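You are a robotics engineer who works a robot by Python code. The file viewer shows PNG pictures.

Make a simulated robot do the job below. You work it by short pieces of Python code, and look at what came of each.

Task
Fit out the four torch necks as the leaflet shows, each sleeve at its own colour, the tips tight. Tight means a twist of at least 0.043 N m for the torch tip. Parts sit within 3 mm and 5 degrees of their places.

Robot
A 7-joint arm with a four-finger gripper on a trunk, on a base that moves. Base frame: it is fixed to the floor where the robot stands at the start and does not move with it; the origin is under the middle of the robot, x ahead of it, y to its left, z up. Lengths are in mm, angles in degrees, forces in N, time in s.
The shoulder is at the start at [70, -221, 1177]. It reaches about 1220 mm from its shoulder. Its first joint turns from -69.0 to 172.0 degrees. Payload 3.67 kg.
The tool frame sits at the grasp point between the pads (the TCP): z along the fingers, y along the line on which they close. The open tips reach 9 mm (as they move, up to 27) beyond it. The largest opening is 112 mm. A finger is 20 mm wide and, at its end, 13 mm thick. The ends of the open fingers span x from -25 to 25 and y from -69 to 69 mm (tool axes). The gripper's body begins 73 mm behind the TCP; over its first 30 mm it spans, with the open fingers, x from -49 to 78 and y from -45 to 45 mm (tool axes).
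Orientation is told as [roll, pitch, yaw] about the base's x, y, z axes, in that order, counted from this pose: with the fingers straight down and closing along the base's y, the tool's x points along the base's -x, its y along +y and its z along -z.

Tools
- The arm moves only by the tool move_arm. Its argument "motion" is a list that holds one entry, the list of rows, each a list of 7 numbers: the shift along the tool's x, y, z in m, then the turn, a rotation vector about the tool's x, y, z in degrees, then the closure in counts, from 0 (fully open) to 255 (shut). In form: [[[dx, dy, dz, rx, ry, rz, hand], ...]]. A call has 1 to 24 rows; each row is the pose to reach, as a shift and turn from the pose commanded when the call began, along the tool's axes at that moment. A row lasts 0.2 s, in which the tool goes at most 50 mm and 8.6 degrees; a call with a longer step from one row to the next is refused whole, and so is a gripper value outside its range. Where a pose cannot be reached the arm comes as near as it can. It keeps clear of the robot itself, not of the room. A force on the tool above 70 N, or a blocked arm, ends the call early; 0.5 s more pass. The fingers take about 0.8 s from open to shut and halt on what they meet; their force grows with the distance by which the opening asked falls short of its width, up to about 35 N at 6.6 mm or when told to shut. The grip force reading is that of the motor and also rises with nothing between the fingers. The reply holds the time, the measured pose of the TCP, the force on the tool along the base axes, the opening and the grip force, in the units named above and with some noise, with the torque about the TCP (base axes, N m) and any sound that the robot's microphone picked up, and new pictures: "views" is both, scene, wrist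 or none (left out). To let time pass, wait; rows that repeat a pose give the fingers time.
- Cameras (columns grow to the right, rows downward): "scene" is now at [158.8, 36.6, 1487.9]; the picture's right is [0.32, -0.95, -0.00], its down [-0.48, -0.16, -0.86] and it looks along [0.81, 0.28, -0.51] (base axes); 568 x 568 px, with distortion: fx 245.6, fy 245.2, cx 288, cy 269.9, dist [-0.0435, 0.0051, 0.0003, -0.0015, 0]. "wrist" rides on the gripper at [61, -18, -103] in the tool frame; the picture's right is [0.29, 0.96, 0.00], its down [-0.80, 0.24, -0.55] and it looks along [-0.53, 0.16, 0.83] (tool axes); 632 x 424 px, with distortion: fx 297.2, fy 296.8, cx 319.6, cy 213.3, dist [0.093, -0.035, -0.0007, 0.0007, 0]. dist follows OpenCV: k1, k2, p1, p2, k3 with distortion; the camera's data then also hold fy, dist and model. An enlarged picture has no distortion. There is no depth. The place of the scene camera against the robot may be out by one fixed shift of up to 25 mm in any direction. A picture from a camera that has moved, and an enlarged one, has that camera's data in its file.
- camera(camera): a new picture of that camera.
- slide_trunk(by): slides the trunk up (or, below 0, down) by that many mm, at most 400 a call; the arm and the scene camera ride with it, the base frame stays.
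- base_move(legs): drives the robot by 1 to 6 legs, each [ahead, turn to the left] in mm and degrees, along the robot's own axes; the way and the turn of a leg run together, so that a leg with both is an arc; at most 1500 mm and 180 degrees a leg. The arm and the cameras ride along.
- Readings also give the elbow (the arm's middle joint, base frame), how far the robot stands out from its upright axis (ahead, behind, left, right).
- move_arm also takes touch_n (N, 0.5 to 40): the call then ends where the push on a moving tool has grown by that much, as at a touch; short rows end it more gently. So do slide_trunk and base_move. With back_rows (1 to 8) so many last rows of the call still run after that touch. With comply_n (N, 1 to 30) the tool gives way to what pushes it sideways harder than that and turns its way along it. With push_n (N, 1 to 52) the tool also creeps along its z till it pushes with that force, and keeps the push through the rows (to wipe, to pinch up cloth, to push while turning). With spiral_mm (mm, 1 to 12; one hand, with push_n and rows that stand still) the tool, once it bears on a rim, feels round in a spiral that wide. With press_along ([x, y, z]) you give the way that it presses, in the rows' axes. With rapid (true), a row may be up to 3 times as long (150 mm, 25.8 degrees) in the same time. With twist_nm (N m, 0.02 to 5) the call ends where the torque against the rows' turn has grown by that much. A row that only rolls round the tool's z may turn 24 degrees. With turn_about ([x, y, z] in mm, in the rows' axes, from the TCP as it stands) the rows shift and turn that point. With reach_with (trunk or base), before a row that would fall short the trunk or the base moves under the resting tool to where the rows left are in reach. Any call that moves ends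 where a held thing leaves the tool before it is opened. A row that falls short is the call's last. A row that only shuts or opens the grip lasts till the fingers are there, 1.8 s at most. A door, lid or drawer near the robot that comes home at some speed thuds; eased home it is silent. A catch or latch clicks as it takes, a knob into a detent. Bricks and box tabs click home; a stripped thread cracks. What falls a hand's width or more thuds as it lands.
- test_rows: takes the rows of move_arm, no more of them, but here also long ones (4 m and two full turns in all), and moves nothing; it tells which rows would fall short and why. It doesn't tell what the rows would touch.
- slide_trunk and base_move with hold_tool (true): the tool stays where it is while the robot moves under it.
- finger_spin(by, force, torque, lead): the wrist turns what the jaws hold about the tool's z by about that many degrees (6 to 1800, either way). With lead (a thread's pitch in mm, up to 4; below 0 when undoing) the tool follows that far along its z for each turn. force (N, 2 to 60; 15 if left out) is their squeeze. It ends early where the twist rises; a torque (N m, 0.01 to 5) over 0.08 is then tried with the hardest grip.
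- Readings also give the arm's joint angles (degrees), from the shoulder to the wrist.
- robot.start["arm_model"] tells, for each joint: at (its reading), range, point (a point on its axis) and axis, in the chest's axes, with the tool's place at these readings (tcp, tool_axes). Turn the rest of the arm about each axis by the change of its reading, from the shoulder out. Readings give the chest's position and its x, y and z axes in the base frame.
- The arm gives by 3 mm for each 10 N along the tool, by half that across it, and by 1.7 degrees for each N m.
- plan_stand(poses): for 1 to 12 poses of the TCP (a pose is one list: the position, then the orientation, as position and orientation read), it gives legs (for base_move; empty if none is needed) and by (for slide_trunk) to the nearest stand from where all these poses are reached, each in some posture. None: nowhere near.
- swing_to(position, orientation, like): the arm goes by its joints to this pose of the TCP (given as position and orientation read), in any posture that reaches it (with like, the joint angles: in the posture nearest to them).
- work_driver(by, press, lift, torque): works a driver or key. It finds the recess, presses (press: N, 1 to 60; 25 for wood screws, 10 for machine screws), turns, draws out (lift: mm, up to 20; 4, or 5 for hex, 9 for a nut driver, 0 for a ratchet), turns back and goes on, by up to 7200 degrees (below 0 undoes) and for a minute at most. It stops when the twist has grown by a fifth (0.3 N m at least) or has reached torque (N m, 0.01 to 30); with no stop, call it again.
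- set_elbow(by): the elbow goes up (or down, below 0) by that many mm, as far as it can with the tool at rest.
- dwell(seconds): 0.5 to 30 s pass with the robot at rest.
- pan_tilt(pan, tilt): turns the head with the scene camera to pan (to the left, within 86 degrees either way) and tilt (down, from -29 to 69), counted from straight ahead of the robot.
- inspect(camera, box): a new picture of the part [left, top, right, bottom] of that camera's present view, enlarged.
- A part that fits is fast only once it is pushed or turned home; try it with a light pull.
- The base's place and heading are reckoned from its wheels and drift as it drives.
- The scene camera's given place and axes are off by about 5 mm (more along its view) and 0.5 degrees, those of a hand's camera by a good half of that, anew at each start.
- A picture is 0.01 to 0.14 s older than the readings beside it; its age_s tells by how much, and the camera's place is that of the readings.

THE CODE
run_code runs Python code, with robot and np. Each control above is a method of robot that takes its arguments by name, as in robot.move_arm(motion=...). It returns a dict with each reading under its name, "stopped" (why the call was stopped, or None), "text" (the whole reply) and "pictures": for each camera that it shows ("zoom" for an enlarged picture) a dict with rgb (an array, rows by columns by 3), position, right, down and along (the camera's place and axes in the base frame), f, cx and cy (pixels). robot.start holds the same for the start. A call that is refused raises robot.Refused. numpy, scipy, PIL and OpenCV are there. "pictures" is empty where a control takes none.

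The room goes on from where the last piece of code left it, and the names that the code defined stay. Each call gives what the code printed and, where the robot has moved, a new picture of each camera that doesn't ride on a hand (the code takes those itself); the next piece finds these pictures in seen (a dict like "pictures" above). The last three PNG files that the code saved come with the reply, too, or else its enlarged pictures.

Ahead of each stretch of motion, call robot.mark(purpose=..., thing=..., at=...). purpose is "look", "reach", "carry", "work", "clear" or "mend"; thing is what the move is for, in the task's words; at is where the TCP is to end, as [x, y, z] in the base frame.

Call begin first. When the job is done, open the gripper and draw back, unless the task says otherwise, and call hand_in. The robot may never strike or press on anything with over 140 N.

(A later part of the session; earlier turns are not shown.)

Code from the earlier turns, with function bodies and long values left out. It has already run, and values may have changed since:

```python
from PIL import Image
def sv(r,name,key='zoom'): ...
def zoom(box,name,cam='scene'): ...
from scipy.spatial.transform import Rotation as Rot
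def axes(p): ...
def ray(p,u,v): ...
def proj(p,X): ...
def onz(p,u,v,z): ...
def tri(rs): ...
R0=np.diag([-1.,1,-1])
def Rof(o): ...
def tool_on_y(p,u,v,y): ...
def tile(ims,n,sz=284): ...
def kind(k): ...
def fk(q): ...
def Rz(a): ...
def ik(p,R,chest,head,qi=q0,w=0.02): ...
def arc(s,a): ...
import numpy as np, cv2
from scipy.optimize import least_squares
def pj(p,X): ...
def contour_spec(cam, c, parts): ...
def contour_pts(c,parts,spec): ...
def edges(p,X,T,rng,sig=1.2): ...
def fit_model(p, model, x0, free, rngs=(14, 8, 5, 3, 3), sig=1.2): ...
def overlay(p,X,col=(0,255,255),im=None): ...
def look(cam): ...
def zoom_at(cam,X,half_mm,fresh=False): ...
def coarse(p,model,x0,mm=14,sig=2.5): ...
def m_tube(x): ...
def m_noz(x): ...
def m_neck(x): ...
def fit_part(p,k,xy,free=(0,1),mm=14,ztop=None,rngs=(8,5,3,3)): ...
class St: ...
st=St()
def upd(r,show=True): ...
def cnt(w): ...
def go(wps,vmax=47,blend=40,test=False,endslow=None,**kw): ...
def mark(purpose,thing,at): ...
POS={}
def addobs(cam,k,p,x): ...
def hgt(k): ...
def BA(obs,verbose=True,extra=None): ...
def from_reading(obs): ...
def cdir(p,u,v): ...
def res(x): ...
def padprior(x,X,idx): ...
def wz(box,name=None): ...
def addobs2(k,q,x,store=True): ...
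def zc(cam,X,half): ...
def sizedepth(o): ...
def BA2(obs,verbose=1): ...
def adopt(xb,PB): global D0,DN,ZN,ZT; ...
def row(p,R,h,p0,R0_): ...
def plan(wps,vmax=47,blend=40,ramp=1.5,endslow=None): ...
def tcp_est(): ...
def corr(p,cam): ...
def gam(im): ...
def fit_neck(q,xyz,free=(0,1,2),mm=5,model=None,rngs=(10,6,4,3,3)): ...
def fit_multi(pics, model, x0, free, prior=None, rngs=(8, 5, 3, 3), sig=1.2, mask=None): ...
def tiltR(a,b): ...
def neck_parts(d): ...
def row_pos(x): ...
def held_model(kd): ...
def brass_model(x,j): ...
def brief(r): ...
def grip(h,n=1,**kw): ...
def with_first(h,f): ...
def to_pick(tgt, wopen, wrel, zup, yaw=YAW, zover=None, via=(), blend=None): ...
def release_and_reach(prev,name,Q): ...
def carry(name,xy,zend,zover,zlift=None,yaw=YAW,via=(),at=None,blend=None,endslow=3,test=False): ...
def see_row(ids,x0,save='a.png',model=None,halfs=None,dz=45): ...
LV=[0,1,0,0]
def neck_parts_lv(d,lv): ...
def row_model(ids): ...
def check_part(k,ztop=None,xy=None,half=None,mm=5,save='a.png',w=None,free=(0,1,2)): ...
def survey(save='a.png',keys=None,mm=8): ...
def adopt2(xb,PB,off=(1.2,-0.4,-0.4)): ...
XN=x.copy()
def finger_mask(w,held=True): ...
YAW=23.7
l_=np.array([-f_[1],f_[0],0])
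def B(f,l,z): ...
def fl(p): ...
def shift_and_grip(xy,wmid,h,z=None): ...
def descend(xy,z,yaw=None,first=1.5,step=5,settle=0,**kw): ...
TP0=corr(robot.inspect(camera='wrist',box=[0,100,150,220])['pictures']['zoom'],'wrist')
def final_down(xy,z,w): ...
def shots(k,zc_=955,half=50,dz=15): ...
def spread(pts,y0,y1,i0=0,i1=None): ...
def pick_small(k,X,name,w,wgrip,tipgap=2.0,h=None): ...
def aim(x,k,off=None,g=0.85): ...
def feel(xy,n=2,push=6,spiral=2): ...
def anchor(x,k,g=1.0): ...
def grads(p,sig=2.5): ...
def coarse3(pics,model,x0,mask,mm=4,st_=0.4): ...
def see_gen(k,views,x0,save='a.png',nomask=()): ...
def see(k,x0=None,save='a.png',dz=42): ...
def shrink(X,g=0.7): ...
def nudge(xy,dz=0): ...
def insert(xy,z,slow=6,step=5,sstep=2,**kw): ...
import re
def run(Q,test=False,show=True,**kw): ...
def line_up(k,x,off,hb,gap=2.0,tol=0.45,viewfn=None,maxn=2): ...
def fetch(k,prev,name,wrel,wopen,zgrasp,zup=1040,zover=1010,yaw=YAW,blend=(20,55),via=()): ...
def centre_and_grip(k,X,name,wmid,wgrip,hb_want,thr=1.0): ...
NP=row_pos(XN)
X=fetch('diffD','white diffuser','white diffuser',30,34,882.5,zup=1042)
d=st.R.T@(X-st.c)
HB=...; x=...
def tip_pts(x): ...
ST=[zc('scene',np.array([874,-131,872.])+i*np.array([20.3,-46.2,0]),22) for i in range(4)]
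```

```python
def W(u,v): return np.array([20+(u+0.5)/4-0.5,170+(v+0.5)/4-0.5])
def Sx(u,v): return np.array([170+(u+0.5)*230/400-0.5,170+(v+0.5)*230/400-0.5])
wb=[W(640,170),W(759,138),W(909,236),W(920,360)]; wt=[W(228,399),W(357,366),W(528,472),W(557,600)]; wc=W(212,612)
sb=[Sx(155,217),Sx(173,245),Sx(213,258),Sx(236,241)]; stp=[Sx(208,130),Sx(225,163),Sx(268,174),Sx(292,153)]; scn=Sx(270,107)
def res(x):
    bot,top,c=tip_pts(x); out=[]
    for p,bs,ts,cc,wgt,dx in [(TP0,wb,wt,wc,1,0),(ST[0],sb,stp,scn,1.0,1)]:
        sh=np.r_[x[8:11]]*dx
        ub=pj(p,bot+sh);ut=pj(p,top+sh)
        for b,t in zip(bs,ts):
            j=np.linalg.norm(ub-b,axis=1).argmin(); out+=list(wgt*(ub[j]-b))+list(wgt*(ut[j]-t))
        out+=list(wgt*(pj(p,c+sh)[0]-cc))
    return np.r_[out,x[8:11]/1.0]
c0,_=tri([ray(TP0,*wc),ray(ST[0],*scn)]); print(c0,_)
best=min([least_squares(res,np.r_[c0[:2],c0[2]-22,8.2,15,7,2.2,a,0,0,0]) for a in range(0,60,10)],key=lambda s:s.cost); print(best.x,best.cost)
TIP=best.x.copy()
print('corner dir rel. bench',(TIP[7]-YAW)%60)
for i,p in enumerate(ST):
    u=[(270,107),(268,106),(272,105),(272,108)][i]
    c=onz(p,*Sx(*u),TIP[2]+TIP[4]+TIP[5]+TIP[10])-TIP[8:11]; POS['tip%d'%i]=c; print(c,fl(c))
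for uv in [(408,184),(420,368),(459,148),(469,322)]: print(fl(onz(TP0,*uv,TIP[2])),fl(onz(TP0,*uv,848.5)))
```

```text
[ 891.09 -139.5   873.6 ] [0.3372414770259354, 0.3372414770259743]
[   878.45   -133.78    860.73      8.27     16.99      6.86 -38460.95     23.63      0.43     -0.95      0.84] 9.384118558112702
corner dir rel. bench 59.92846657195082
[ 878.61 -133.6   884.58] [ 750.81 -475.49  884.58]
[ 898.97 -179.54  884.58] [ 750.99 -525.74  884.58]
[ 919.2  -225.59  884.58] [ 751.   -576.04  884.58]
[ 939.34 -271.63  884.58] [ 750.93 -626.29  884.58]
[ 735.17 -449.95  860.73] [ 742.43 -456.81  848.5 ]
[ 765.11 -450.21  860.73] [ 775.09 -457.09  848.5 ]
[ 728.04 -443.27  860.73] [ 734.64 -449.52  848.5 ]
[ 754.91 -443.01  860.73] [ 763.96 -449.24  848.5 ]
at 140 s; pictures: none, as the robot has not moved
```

```python
AF,HL,CL=8.27,17.0,6.9
def tip_contour(c,ang,cam,Rt=np.eye(3),spec=None,shank=0):
    # c: centre of the hex's lower face
    R_=AF/np.sqrt(3); an=np.radians(ang+60*np.arange(7)); V=np.stack([R_*np.cos(an),R_*np.sin(an),0*an],1)
    if spec is None:
        v=Rt.T@(np.array(cam)-c); a0=np.arctan2(v[1],v[0])
        vis=[(V[i]+V[i+1])[:2]@(v[:2]-(V[i]+V[i+1])[:2]/2)>0 for i in range(6)]
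        spec=(vis,a0)
    vis,a0=spec;X=[];T=[]
    def seg(a,b,n):
        for t in np.linspace(0.12,0.88,n): X.append(a+(b-a)*t);T.append((b-a)/np.linalg.norm(b-a))
    up=np.array([0,0,HL])
    for i in range(6):
        if vis[i]: seg(V[i],V[i+1],5)
        if vis[i]!=vis[i-1]: seg(V[i],V[i]+up,12)
        elif vis[i]: seg(V[i],V[i]+up,5)
    for a in a0+np.linspace(1.7,2*np.pi-1.7,10): X.append(np.array([2.3*np.cos(a),2.3*np.sin(a),HL+CL-0.2]));T.append(np.array([-np.sin(a),np.cos(a),0]))
    for s in (-1,1):
        a=a0+s*2.0; d=np.array([np.cos(a),np.sin(a),0]); seg(d*3.6+[0,0,HL+2],d*2.4+[0,0,HL+CL-0.4],5)
    return c+np.array(X)@Rt.T,np.array(T)@Rt.T,spec
def fit_tip(q,c0,ang0,free=(0,1,2,3),mm=4,prior=(5,5,5,10,2,2),w=None,mask=True,angs=(0,)):
    fm=finger_mask(w or st.r['grip_width'],False) if mask else (lambda p,X:np.ones(len(X)))
    x=np.r_[c0,ang0,0,0].astype(float); xi=x.copy(); free=list(free)
    if mm:
        best=(-1,None);gx,gy=grads(q,2.0);H,W_=gx.shape[:2]
        g=np.arange(-mm,mm+1e-6,0.2);D=np.array(np.meshgrid(g,g,[0],indexing='ij')).reshape(3,-1).T
        for da in angs:
            X,T,_=tip_contour(x[:3],x[3]+da,q['position']);m=fm(q,X)>0;X,T=X[m],T[m]
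            u=pj(q,X);t=pj(q,X+0.05*T)-u;t/=np.linalg.norm(t,axis=1,keepdims=True);n=np.stack([t[:,1],-t[:,0]],1)
            U=np.rint(pj(q,(X[None]+D[:,None]).reshape(-1,3))).astype(int).reshape(len(D),len(X),2)
            a=np.clip(U[...,0],0,W_-1);b=np.clip(U[...,1],0,H-1)
            sc=np.sqrt(np.linalg.norm(gx[b,a]*n[None,:,0,None]+gy[b,a]*n[None,:,1,None],axis=-1)).mean(1)
            if sc.max()>best[0]: best=(sc.max(),np.r_[D[sc.argmax()],da,0,0])
        x+=best[1]
    for rng in (10,7,5,4,3):
        X,T,spec=tip_contour(x[:3],x[3],q['position'],tiltR(x[4],x[5]));e,n,wt=edges(q,X,T,rng,1.5);wt=wt*fm(q,X)
        def res(y):
            xx=x.copy();xx[free]=y
            return np.r_[wt*((pj(q,tip_contour(xx[:3],xx[3],None,tiltR(xx[4],xx[5]),spec)[0])-e)*n).sum(1),(y-xi[free])/np.array(prior)[free]]
        s=least_squares(res,x[free],loss='cauchy',f_scale=max(1.2,rng/4));x[free]=s.x
    X=tip_contour(x[:3],x[3],None,tiltR(x[4],x[5]),spec)[0];rr=((pj(q,X)-e)*n).sum(1)
    sd=np.zeros(6);sd[free]=np.sqrt(np.diag(np.linalg.pinv(s.jac.T@s.jac)))
    return x,dict(X=X,w=wt,good=round(float(((np.abs(rr)<2)&(wt>0.2)).sum()/max(1,(wt>0.2).sum())),2),n=int((wt>0.2).sum()),sd=sd)
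def check_tip(c0,ang=None,save='a.png',half=16,**kw):
    q=zc('wrist',np.array(c0)+[0,0,10],half)
    x,i=fit_tip(q,np.array(c0,float),st.o[2] if ang is None else ang,**kw)
    print('tip',x,'sd',i['sd'][:4],'good',i['good'],i['n'],'tool',st.R.T@(x[:3]-st.c),'ang-yaw',round((x[3]-st.o[2]+30)%60-30,1))
    if save: Image.fromarray(gam(overlay(q,i['X'][i['w']>0.1]))).save(save)
    return x
TX=15.0
def tcp_for(pt,yaw,off): return np.array(pt,float)-Rof([0,0,yaw])@np.array(off,float)
def reach_tip(i,prev,wrel,zup,adj=(0,0,0)):
    c=POS['tip%d'%i]-[0,0,HL+CL]+adj
    tgt=tcp_for(c,YAW,[TX,0.4,35.5])
    Q=to_pick(tgt,28,wrel,zup,zover=1000,blend=[20,55]); t=run(Q,test=True)
    if 'every row' not in t: return None
    st.held=None; release_and_reach(prev,'torch tip',Q)
    return check_tip(c,YAW,mm=5)
xt=reach_tip(0,'white diffuser',30,1040)
w=look('wrist'); Image.fromarray(gam(w['rgb'])).save('b.png')
```

```text
test: every row is in reach
t 140.1 p [873.9, 43.6, 992.5] o [0.0, 0.1, 23.8] F [-0.6, -0.4, 0.4] T [-0.01, 0.02, 0.0] w 29.7 ff 0.1 q [159  20 -20 126 -21 -29   8] trunk 215.0 | stop: None mean force: [-0.32, 0.37, 0.67]
t 142.3 p [893.8, -128.9, 894.9] o [-0.1, 0.1, 23.8] F [0.2, 0.1, 0.1] T [0.0, -0.01, -0.02] w 28.5 ff 0.1 q [157  33 -36 124 -29 -20  -3] trunk 215.0 | stop: None
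  cmd [ 892.5  -127.94  896.18] read-cmd [ 1.3  -0.96 -1.28] cam-cmd [ 2.61  0.14 -1.61]
tip [ 875.16 -133.4   864.58   23.44    0.      0.  ] sd [0.07 0.07 0.25 0.45] good 0.94 68 tool [18.02  2.05 31.63] ang-yaw -0.4
at 142 s; pictures: scene, a.png, b.png
```

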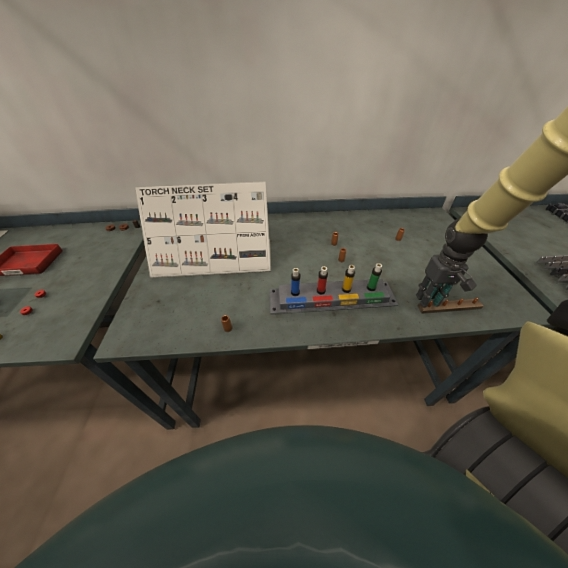

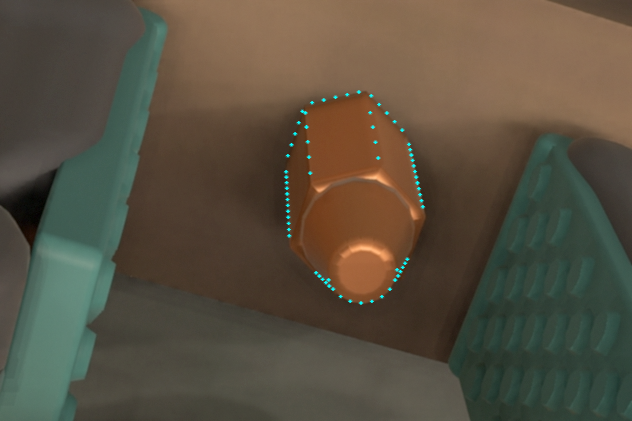

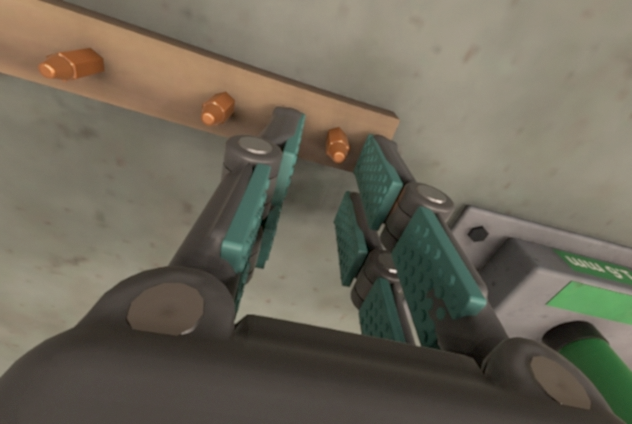

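```python
tp=[zc('wrist',xt[:3]-50.63*i*l_+[0,0,10],16) for i in range(3)]
fm=finger_mask(st.r['grip_width'],False)
y=np.r_[xt[:3],23.6,23.6,AF,HL,CL]
def setdims(v):
    global AF,HL,CL; AF,HL,CL=v
def cen(y,i):
    a=np.radians(y[4]); return y[:3]+i*50.63*np.array([np.sin(a),-np.cos(a),0])
for rng in (14,10,7,5,4,3):
    setdims(y[5:8]);E=[]
    for i,q in enumerate(tp):
        X,T,spec=tip_contour(cen(y,i),y[3],q['position']);e,n,wt=edges(q,X,T,rng,1.5);E.append((spec,e,n,wt*fm(q,X)))
    def res(y):
        setdims(y[5:8]); return np.concatenate([wt*((pj(q,tip_contour(cen(y,i),y[3],None,np.eye(3),spec)[0])-e)*n).sum(1) for i,(q,(spec,e,n,wt)) in enumerate(zip(tp,E))])
    s=least_squares(res,y,loss='cauchy',f_scale=max(1.2,rng/4));y=s.x
setdims(y[5:8]); print(y,np.sqrt(np.diag(np.linalg.inv(s.jac.T@s.jac))),'tool',st.R.T@(y[:3]-st.c))
Image.fromarray(np.hstack([gam(overlay(q,tip_contour(cen(y,i),y[3],q['position'])[0]))[:,60:570] for i,q in enumerate(tp)])).save('a.png')
xt=check_tip(y[:3],YAW,mm=0,save=None)
```

```text
[ 875.65 -132.81  862.62   23.61   23.76    8.43   16.68    7.47] [0.02 0.01 0.05 0.25 0.01 0.02 0.16 0.16] tool [17.33  2.4  33.59]
tip [ 875.57 -132.92  862.99   23.38    0.      0.  ] sd [0.06 0.07 0.25 0.45] good 0.93 69 tool [17.45  2.33 33.22] ang-yaw -0.4
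at 142 s; pictures: a.png
```

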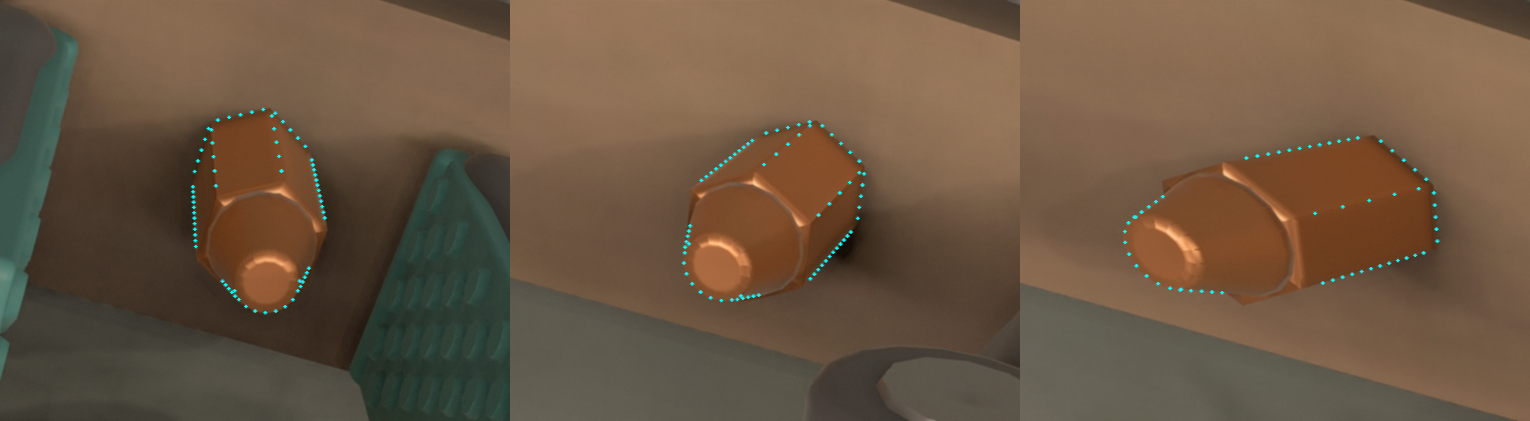

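```python
TIPC=y[:3].copy()
def settle_tip(c,want=(16,0.45,30.6)):
    tgt=c-st.R@np.array(want); tgt[:2]=st.c[:2]+0.82*(tgt[:2]-st.c[:2])
    mark('reach','torch tip',tgt)
    run(np.array([np.r_[(st.c+tgt)/2,st.co,cnt(25)],np.r_[tgt,st.co,cnt(22)]]))
    return check_tip(c,YAW,mm=2.5,save=None,prior=(5,5,0.6,10,2,2))
x1=settle_tip(TIPC); d1=st.R.T@(x1[:3]-st.c)
if abs(d1[1]-0.45)<1.3 and d1[2]>29:
    grip(cnt(4.5))
    x2=check_tip(st.c+st.R@np.array([d1[0],0.45,d1[2]]),YAW,mm=0,free=(0,1),save='a.png')
    s=zc('scene',x1[:3]+[0,0,12],28); Image.fromarray(gam(s['rgb'])).save('b.png')
```

```text
t 143.2 p [891.7, -126.3, 891.8] o [-0.1, 0.1, 23.8] F [-1.2, 0.8, 0.0] T [-0.02, 0.03, 0.02] w 22.2 ff 0.1 q [156  33 -36 124 -30 -20  -3] trunk 215.0 | stop: None
  cmd [ 890.86 -126.92  893.19] read-cmd [ 0.84  0.62 -1.39] cam-cmd [ 0.46  0.73 -1.52]
tip [ 876.02 -132.69  862.97   23.64    0.      0.  ] sd [0.06 0.07 0.22 0.45] good 0.94 68 tool [15.86  0.76 30.25] ang-yaw -0.2
t 144.2 p [891.9, -127.5, 890.7] o [0.0, 0.2, 23.8] F [0.2, 0.2, -0.2] T [0.01, -0.01, -0.02] w 9.6 ff 20.2 q [156  33 -36 124 -30 -20  -3] trunk 215.0 | stop: None mean force: [-0.03, 0.22, -0.01]
tip [ 876.88 -132.14  863.     23.7     0.      0.  ] sd [0.03 0.03 0.   0.  ] good 0.96 23 tool [14.79  0.87 30.24] ang-yaw -0.1
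at 144 s; pictures: scene, a.png, b.png
```

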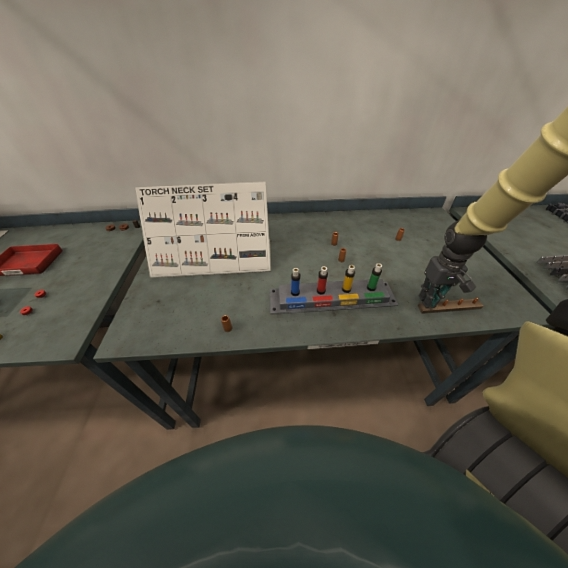

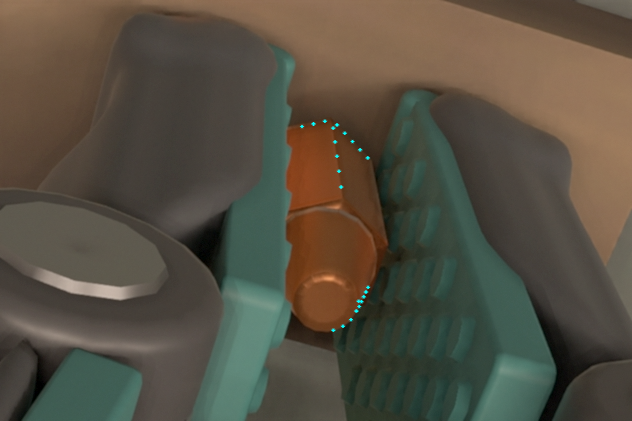

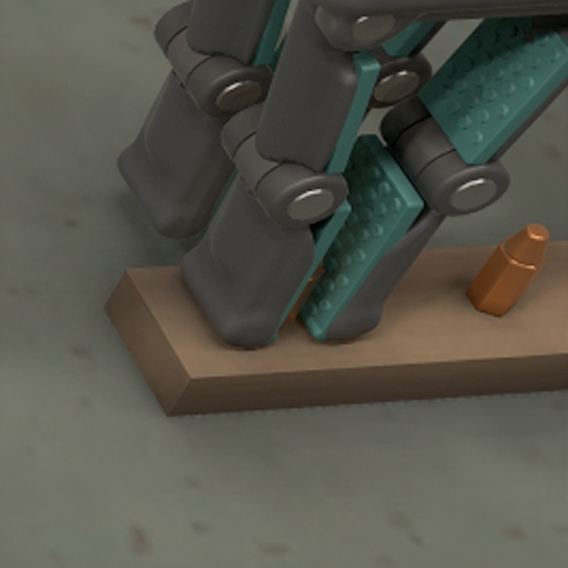

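```python
_fm=finger_mask
def tight_mask(w):
    def mk(p,X):
        o=st.R.T@(p['position']-st.c);P=(X-st.c)@st.R; t=(25.8-o[0])/np.minimum(P[:,0]-o[0],-1); Y=o+(P-o)*t[:,None]
        return (((Y[:,1]>-w/2+0.5)|(t>1)|(Y[:,2]>28))&(P[:,1]<w/2+0.3)|(P[:,2]>31)&(Y[:,1]>-w/2+0.5)).astype(float)
    return mk
def held_tip(d0,free=(0,1,2),save='a.png',mm=1.5,zsd=1.0,ang=None):
    global finger_mask
    finger_mask=lambda w,h=True: tight_mask(w)
    try:
        x=check_tip(st.c+st.R@np.array(d0,float),st.o[2] if ang is None else ang,mm=mm,free=free,save=save,prior=(5,5,zsd,10,2,2),half=14)
    finally: finger_mask=_fm
    return x,st.R.T@(x[:3]-st.c)
x2,d2=held_tip([15.3,0.6,30.0],free=(0,1,2,3))
# the neighbour tip tells how the hand moved while closing
xa=check_tip(TIPC-50.63*l_,YAW,mm=2,save='b.png',prior=(5,5,1,10,2,2)); print(xa[:3]+50.63*l_-st.c, st.R.T@(xa[:3]+50.63*l_-st.c))
```

```text
tip [ 876.8  -132.23  863.3    24.08    0.      0.  ] sd [0.11 0.15 0.44 0.48] good 0.97 36 tool [14.91  0.82 29.95] ang-yaw 0.3
tip [ 896.32 -178.55  863.35   23.51    0.      0.  ] sd [0.1  0.02 0.22 0.35] good 1.0 68 tool [ 15.73 -49.45  29.89] ang-yaw -0.3
[-14.89  -5.27 -29.84] [15.64  1.18 29.89]
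at 144 s; pictures: a.png, b.png
```

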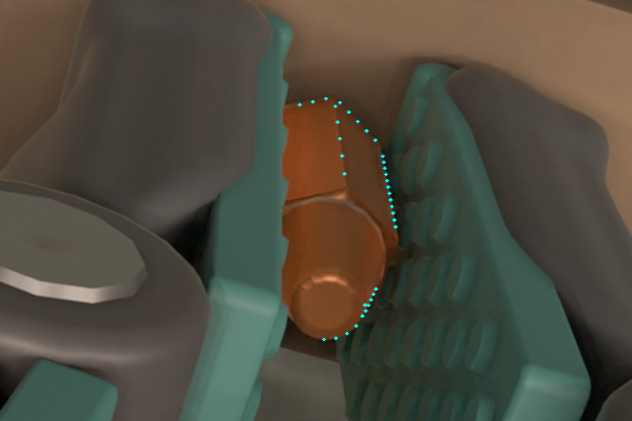

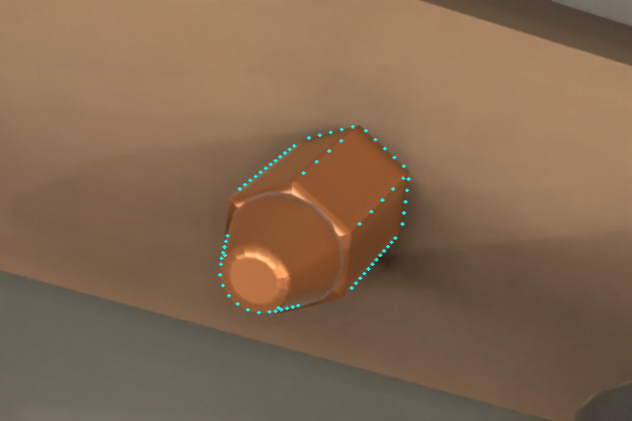

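```python
DT=np.array([14.9,0.75,30.0])
NB=np.array([777.6,265.5,982.3])
tg=tcp_for(NB+[0,0,12.5],YAW,DT)
def carry_tip(tg,at):
    wps=[(np.r_[st.c[:2],st.c[2]+25],YAW,None),(np.r_[st.c[:2],1045],YAW,None),(np.r_[tg[:2],1046],YAW,None),(tg,YAW,None)]
    Q=plan(wps,blend=[5,70,15],ramp=2.5,endslow=3); t=run(Q,test=True)
    if 'every row' in t: mark('carry','torch tip',at); return run(Q)
carry_tip(tg,tg-[0,0,7])
st.held=(14.9,4.8,6,37)
x=see('Nblue',save='b.png')
x2,d2=held_tip(DT,free=(0,1,2,3))
s=zc('scene',NB+[0,0,12],24); Image.fromarray(gam(s['rgb'])).save('c.png')
```

```text
test: every row is in reach
t 147.7 p [793.1, 270.8, 1021.6] o [0.0, 0.2, 23.8] F [0.2, 0.1, 0.4] T [0.02, 0.01, 0.0] w 9.6 ff 20.1 q [154  -1  -1 122   3 -32  12] trunk 215.0 | stop: None
  cmd [ 791.54  270.8  1024.8 ] read-cmd [ 1.56 -0.   -3.2 ] cam-cmd [ 2.13 -0.9  -3.51]
row [808.81 192.04 984.64  23.74  81.    -0.07  -0.03] sd [0.07 0.05 0.16] [0.96, 0.98]
neck-cmd [-15.34  -4.62 -40.16] tool [15.76  1.97 40.21]
tip [777.08 264.98 996.32  23.49   0.     0.  ] sd [0.15 0.2  0.61 0.66] good 1.0 34 tool [15.48  0.51 28.53] ang-yaw -0.3
at 148 s; pictures: scene, b.png, a.png, c.png
```

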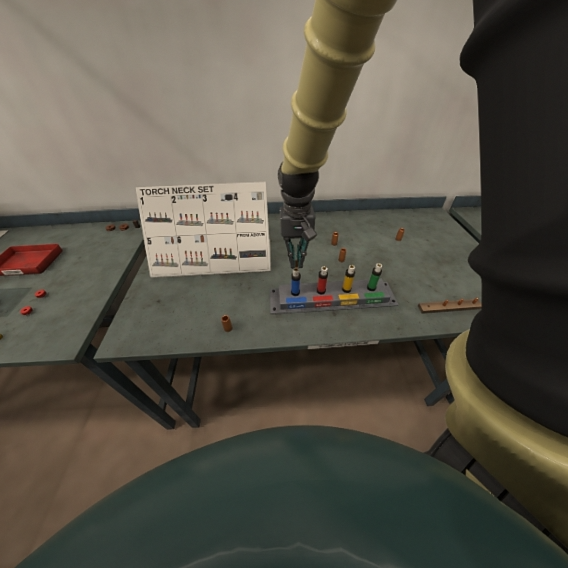

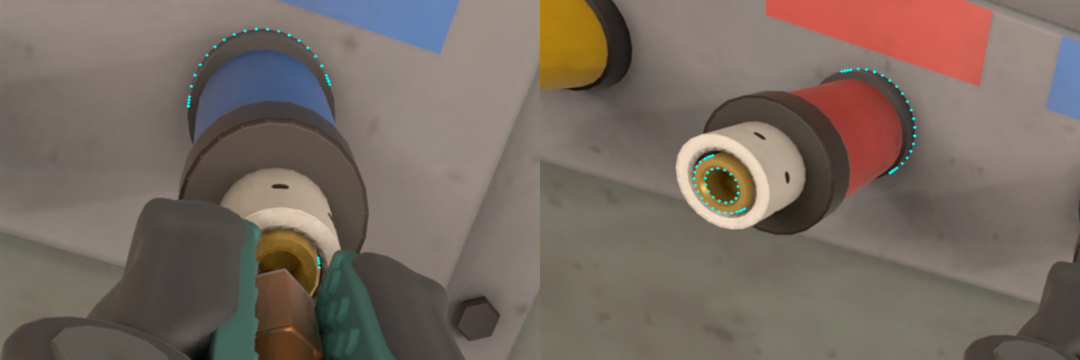

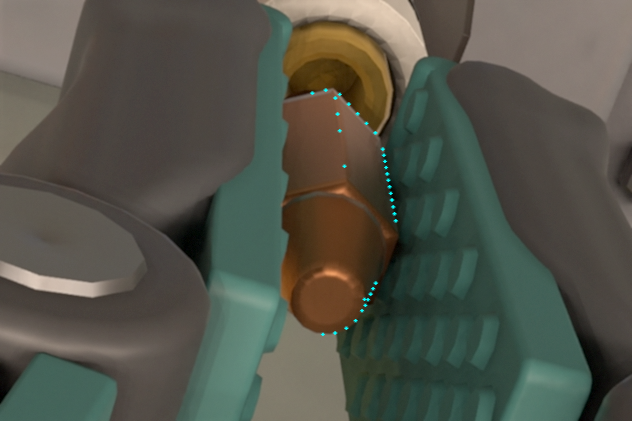

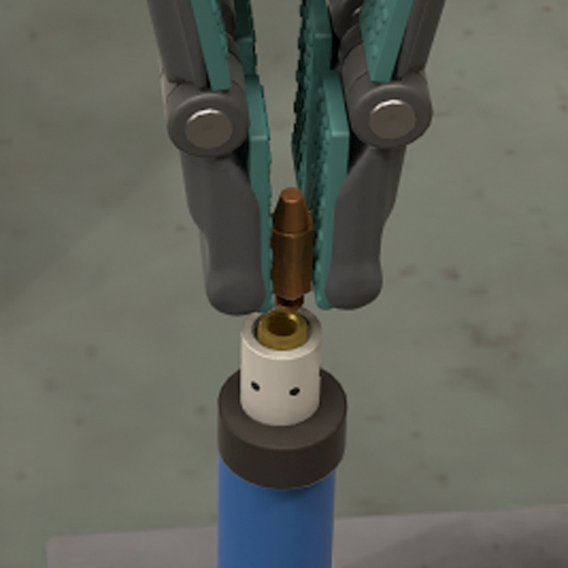

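```python
DT=np.array([15.0,0.75,30.0])
r=insert(aim(x,'Nblue',[15.0,0.75,0],0.8),x[2]+30+0.5,slow=10,sstep=1.25,touch_n=4)
def tip_state(k,x,save=True):
    x=see(k,x,save=None)
    xt,d=held_tip(DT,free=(0,1,3),save=None,mm=1.5)
    s=zc('scene',row_pos(XN)[k]+[0,0,8],20); q=zc('wrist',st.c+st.R@(DT+[0,0,-6]),14)
    Image.fromarray(np.hstack([gam(s['rgb']),cv2.resize(gam(q['rgb']),(852,568))])).save('a.png')
    print('hex bottom above neck top',xt[2]-x[2]); return x
x=tip_state('Nblue',x)
```

```text
t 149.7 p [792.3, 270.9, 1015.2] o [-0.1, 0.3, 23.8] F [-0.9, 1.0, 1.3] T [0.02, 0.0, -0.03] w 9.6 ff 20.0 q [154  -1  -1 122   3 -32  12] trunk 216.0 | stop: stopped in row 7: the force on the tool changed by as much as was asked; the commanded pose now lies on the row's line, as far along as the tool got
  cmd [ 790.49  271.4  1018.93] read-cmd [ 1.81 -0.5  -3.73] cam-cmd [ 0.79 -0.14 -2.98]
row [809.2  191.82 985.01  23.78  81.    -0.21   0.02] sd [0.16 0.1  0.31] [1.0, 0.98]
neck-cmd [-13.96  -5.46 -33.92] tool [14.79  0.7  34.  ]
tip [776.7  266.01 989.01  23.43   0.     0.  ] sd [0.03 0.03 0.   0.63] good 0.91 33 tool [14.63  0.69 30.  ] ang-yaw -0.4
hex bottom above neck top 4.000161513329886
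at 150 s; pictures: scene, a.png
```

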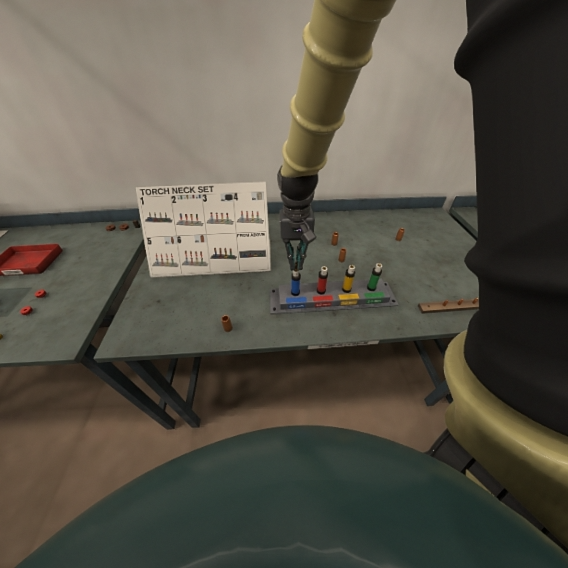

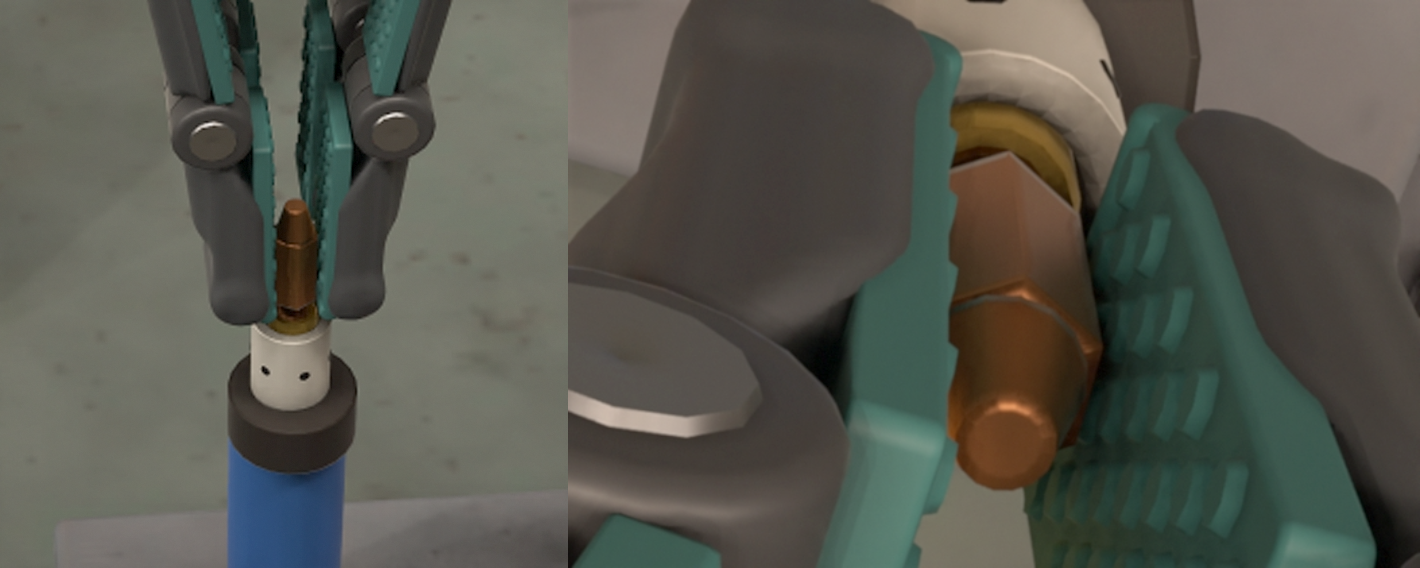

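```python
print(st.r['text'])
AX=np.array([14.6,0.1,0.])
def orbit_poses(angles,dzs,hands,ax=None):
    ax=AX if ax is None else ax
    R_=Rof(st.co); piv=st.c+R_@ax; out=[]
    for a,dz,h in zip(angles,dzs,hands):
        Rn=R_@Rot.from_euler('z',a,degrees=True).as_matrix()
        out.append((piv-Rn@ax+R_@np.array([0,0,dz]),Rn,h))
    return out
for tot in (150,180,240,-150,-180):
    an=np.linspace(0,tot,13)[1:]
    rows=[]
    for a,(p,Rn,h) in zip(an,orbit_poses(an,0*an,[st.hand]*12)):
        rw=row(p,Rn,h,st.c,Rof(st.co)); rw[3:6]=[0,0,float(a)]; rows.append(rw)
    print(tot,robot.test_rows(motion=[rows])['text'])
import inspect
print([m for m in dir(robot) if not m.startswith('_')])
```

```text
t: 149.7
position: [792.3, 270.9, 1015.2]
orientation: [-0.1, 0.3, 23.8]
force: [-0.9, 1.0, 1.3]
ft_torque: [0.02, 0.0, -0.03]
grip_width: 9.6
finger_force: 20.0
joint angles: [153.7, -0.9, -1.3, 122.1, 2.7, -31.8, 12.3]
elbow: [563.8, 101.0, 1626.1]
joints allow a turn about the tool's z of: [60.0, -240.0]
trunk travel left (down, up): [-624.0, 216.0]
robot x, y, heading: [170.7, 59.9, 39.2]
stands out: [673.0, 280.0, 300.0, 300.0]
chest position: [171.4, 59.7, 1175.6]
chest axes: [[0.7763, 0.6303, -0.0001], [-0.6303, 0.7763, 0.0002], [0.0002, -0.0001, 1.0]]
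head pan, tilt: [-20.0, 43.9]
stopped in row 7: the force on the tool changed by as much as was asked; the commanded pose now lies on the row's line, as far along as the tool got
150 every row is in reach
180 every row is in reach
240 would fall short: row 10, 11, 12 (row 10: the arm would meet the robot's body; short by 4.0 mm and 15.0 degrees; another posture of the arm reaches the last pose; with reach_with the robot looks for a place from which the rows are in reach)
-150 every row is in reach
-180 every row is in reach
['Refused', 'start']
at 150 s; pictures: scene
```

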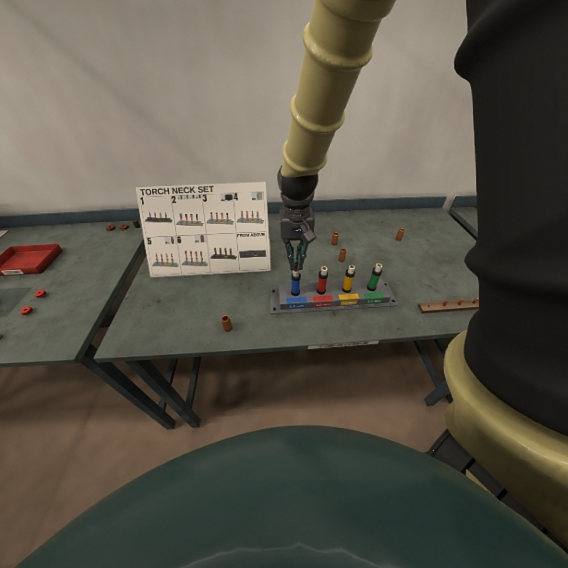

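```python
def do_turn(angles,dzs,hands,ax=None,show=True,**kw):
    ax=AX if ax is None else np.array(ax,float)
    rows=[[0.,0.,float(dz)/1000,0.,0.,float(a),float(h)] for a,dz,h in zip(angles,dzs,hands)]
    yaw0=st.o[2]; c0=st.c.copy(); co0=st.co.copy(); R_=Rof(co0); piv=c0+R_@ax
    r=upd(robot.move_arm(motion=[rows],turn_about=[float(v) for v in ax],**kw),False)
    if show: brief(r)
    a,dz,h=angles[-1],dzs[-1],hands[-1]
    if r['stopped']:
        m=re.search(r'row (\d+)',r['stopped']); j=int(m.group(1))-1 if m else len(rows)-1
        a=angles[j]+((yaw0-st.o[2]-angles[j]+180)%360-180); h=hands[j]
        sg=np.sign(angles[-1]); dz=np.interp(sg*a,sg*np.r_[0,angles],np.r_[0,dzs])
    Rn=R_@Rot.from_euler('z',a,degrees=True).as_matrix()
    st.c=piv-Rn@ax+R_@np.array([0,0,dz]); st.co=np.r_[Rot.from_matrix(Rn@R0).as_euler('xyz',degrees=True)[:2],co0[2]-a]; st.hand=h
    F=np.array(r['force']);T=np.array(r['ft_torque']); Tax=T-np.cross(st.R@(ax+[0,0,32])/1000,F)
    print('  turned',round(a,1),'yaw',st.co[2].round(1),'cmd',st.c,'read-cmd',st.p-st.c,'F tool',st.R.T@F,'T about tip',Tax.round(3))
    return r,a
mark('work','torch tip',tcp_for(NB,YAW-150,DT+[0,0,3]))
an=np.r_[4,14,np.linspace(28,143,9),150]
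try:
    r,a=do_turn(an,1.2+an/360*1.0,[st.hand]*len(an),twist_nm=0.12)
except robot.Refused as e: print('refused',e)
s=zc('scene',row_pos(XN)['Nblue']+[0,0,8],24); w=look('wrist')
Image.fromarray(np.hstack([gam(s['rgb']),cv2.resize(gam(w['rgb']),(852,568))])).save('a.png')
```

```text
refused row 2 steps farther than a row can; nothing moved
at 150 s; pictures: scene, a.png
```

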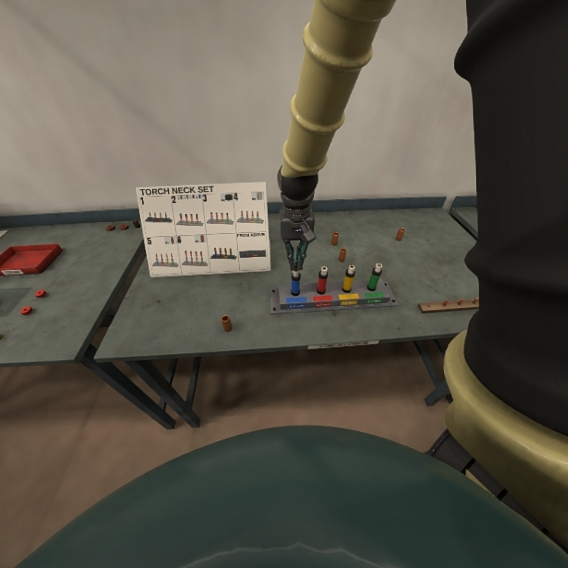

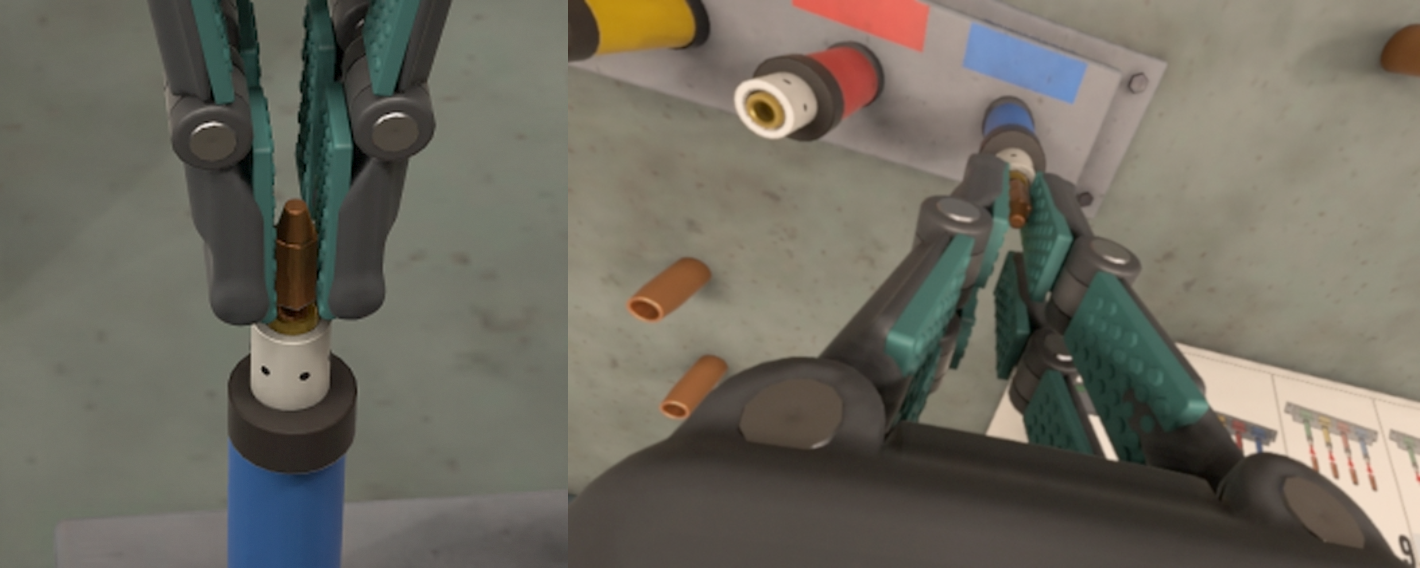

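```python
an=np.r_[3,np.linspace(10,150,18)]
r,a=do_turn(an,1.2+an/360*1.0,[st.hand]*len(an),twist_nm=0.12)
s=zc('scene',row_pos(XN)['Nblue']+[0,0,8],24); w=look('wrist')
Image.fromarray(np.hstack([gam(s['rgb']),cv2.resize(gam(w['rgb']),(852,568))])).save('a.png')
q=zc('wrist',st.c+st.R@(DT+[0,0,-6]),14); Image.fromarray(gam(q['rgb'])).save('b.png')
```

```text
t 153.8 p [768.4, 252.3, 1015.5] o [0.2, -0.2, -126.4] F [0.5, -2.8, 0.7] T [-0.06, -0.01, -0.03] w 9.6 ff 20.3 q [154 -14  -9 126  30 -34 138] trunk 216.0 | stop: None
  turned 150.0 yaw -126.3 cmd [ 768.36  253.92 1017.31] read-cmd [ 0.04 -1.62 -1.81] F tool [-1.96  2.07 -0.69] T about tip [0.02 0.01 0.  ]
at 154 s; pictures: scene, a.png, b.png
```

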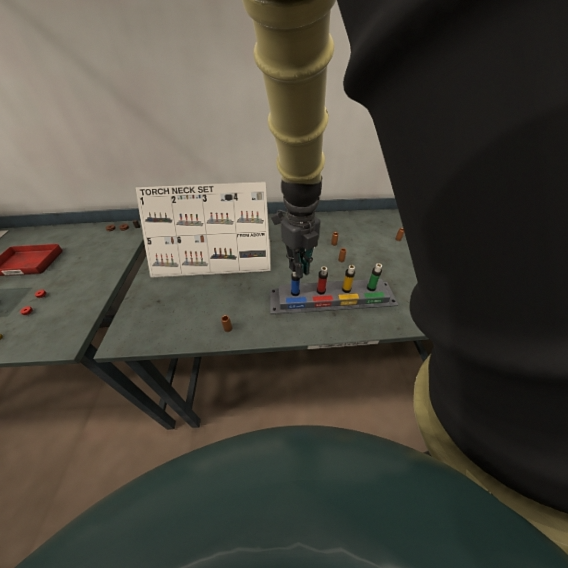

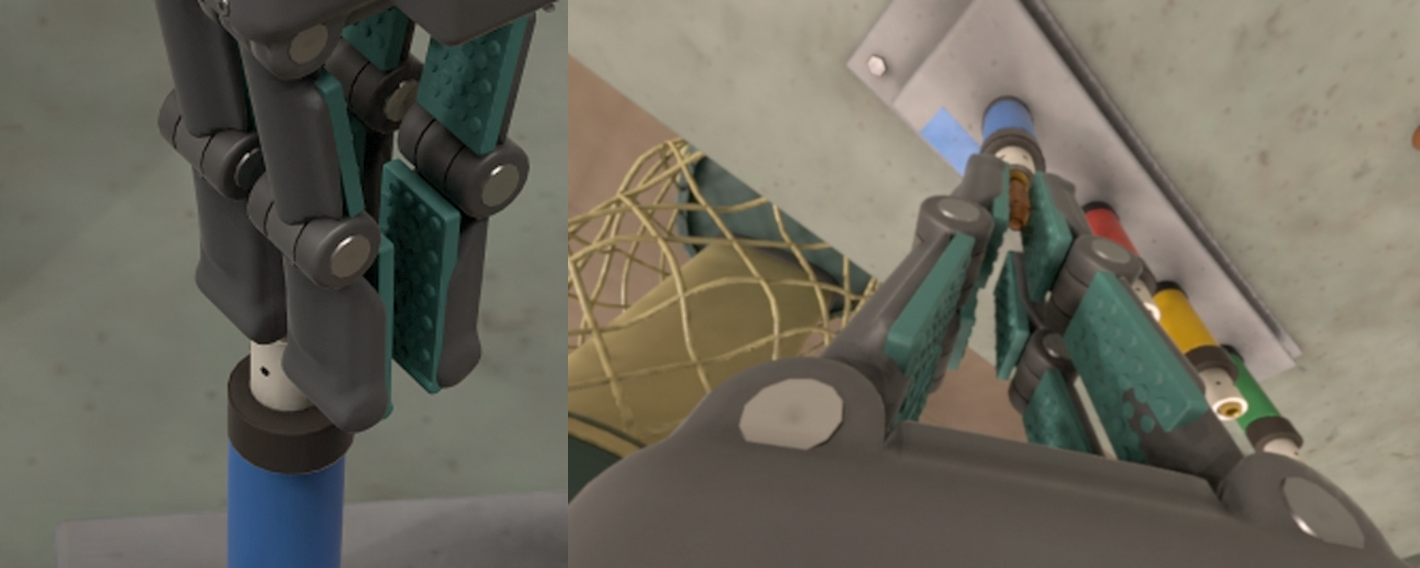

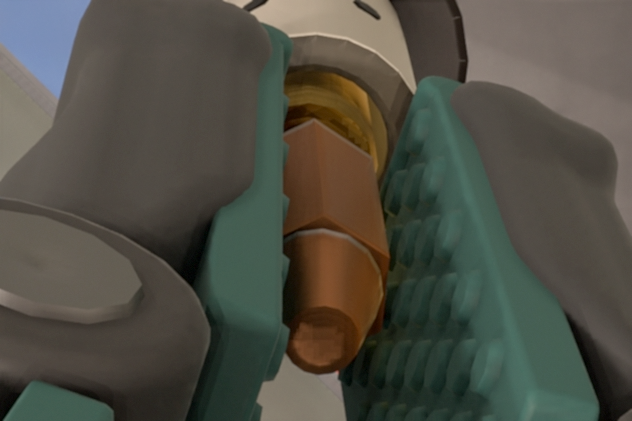

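```python
x0=XN.copy(); x0[:3]=[809.5,192.5,983.5]
xr=see_gen('Nblue',[(0,45,30),(2,30,40),(3,45,45)],x0,save='b.png',nomask=(1,2))
for fr in [(0,1,3),(0,1,3,4,5),(0,1,2,3,4,5)]:
    finger_mask=lambda w,h=True: tight_mask(w)
    xx=check_tip(st.c+st.R@np.array([14.0,0.6,30.]),st.o[2],mm=2,free=fr,save='a.png',prior=(5,5,0.7,20,5,5),half=14,angs=(-20,-10,0,10,20))
    finger_mask=_fm
```

```text
row [809.92 190.61 983.54  23.79  81.     0.06  -0.04] sd [0.09 0.18 0.11] [0.91, 0.9, 0.64]
neck-cmd [  8.88  10.81 -33.77] tool [14.09  0.61 33.72]
tip [ 777.36  264.76  987.27 -112.56    0.      0.  ] sd [0.02 0.03 0.   0.53] good 0.94 33 tool [14.17  0.71 30.  ] ang-yaw 13.8
tip [ 777.36  264.79  987.27 -112.84    0.17   -0.06] sd [0.04 0.06 0.   0.67] good 0.94 33 tool [14.19  0.69 30.  ] ang-yaw 13.6
tip [ 777.36  264.79  987.26 -112.84    0.17   -0.06] sd [0.05 0.24 0.64 0.7 ] good 0.94 33 tool [14.19  0.69 30.  ] ang-yaw 13.6
at 154 s; pictures: b.png, a.png
```

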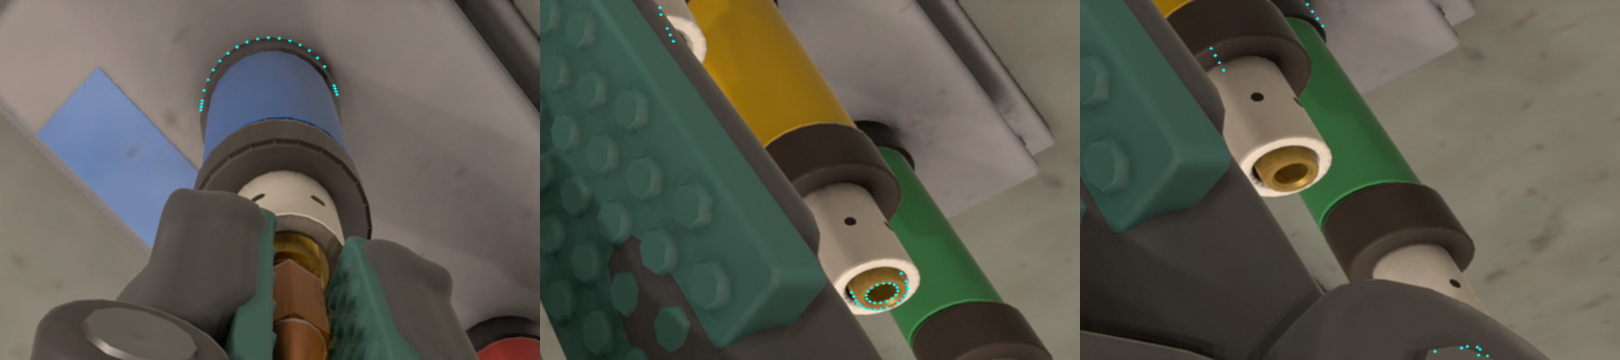

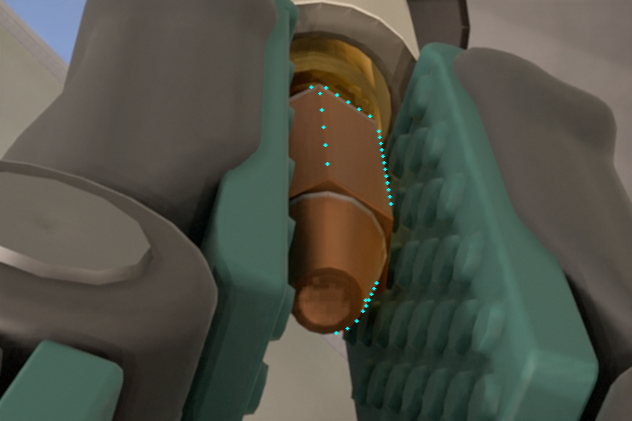

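```python
Q=np.array([np.r_[st.c+[0,0,1.5],st.co,st.hand]]*3)
r=run(Q)
q=zc('wrist',st.c+st.R@(DT+[0,0,-6]),14); Image.fromarray(gam(q['rgb'])).save('b.png')
xr2=see_gen('Nblue',[(0,45,30),(2,30,40)],xr,save=None,nomask=(1,))
finger_mask=lambda w,h=True: tight_mask(w)
xx=check_tip(st.c+st.R@np.array([14.1,0.7,30.]),st.o[2]+13,mm=1,free=(0,1,3),save='a.png',half=14)
finger_mask=_fm
```

```text
t 154.4 p [768.4, 252.3, 1015.6] o [0.1, -0.3, -126.3] F [0.4, 0.1, -2.0] T [-0.02, 0.02, -0.01] w 9.6 ff 20.6 q [154 -14  -9 126  30 -34 137] trunk 216.0 | stop: None mean force: [-0.32, -0.88, -2.18]
  cmd [ 768.36  253.92 1018.81] read-cmd [ 0.04 -1.62 -3.21] cam-cmd [ 0.2  -1.01 -3.75]
row [809.74 190.72 984.92  23.85  81.     0.02  -0.06] sd [0.14 0.19 0.1 ] [0.96, 0.87]
neck-cmd [  8.62  10.89 -33.89] tool [14.06  0.45 33.82]
tip [ 777.28  264.76  988.74 -112.26    0.      0.  ] sd [0.02 0.03 0.   0.58] good 0.94 33 tool [14.18  0.72 30.  ] ang-yaw 14.0
at 154 s; pictures: scene, b.png, a.png
```

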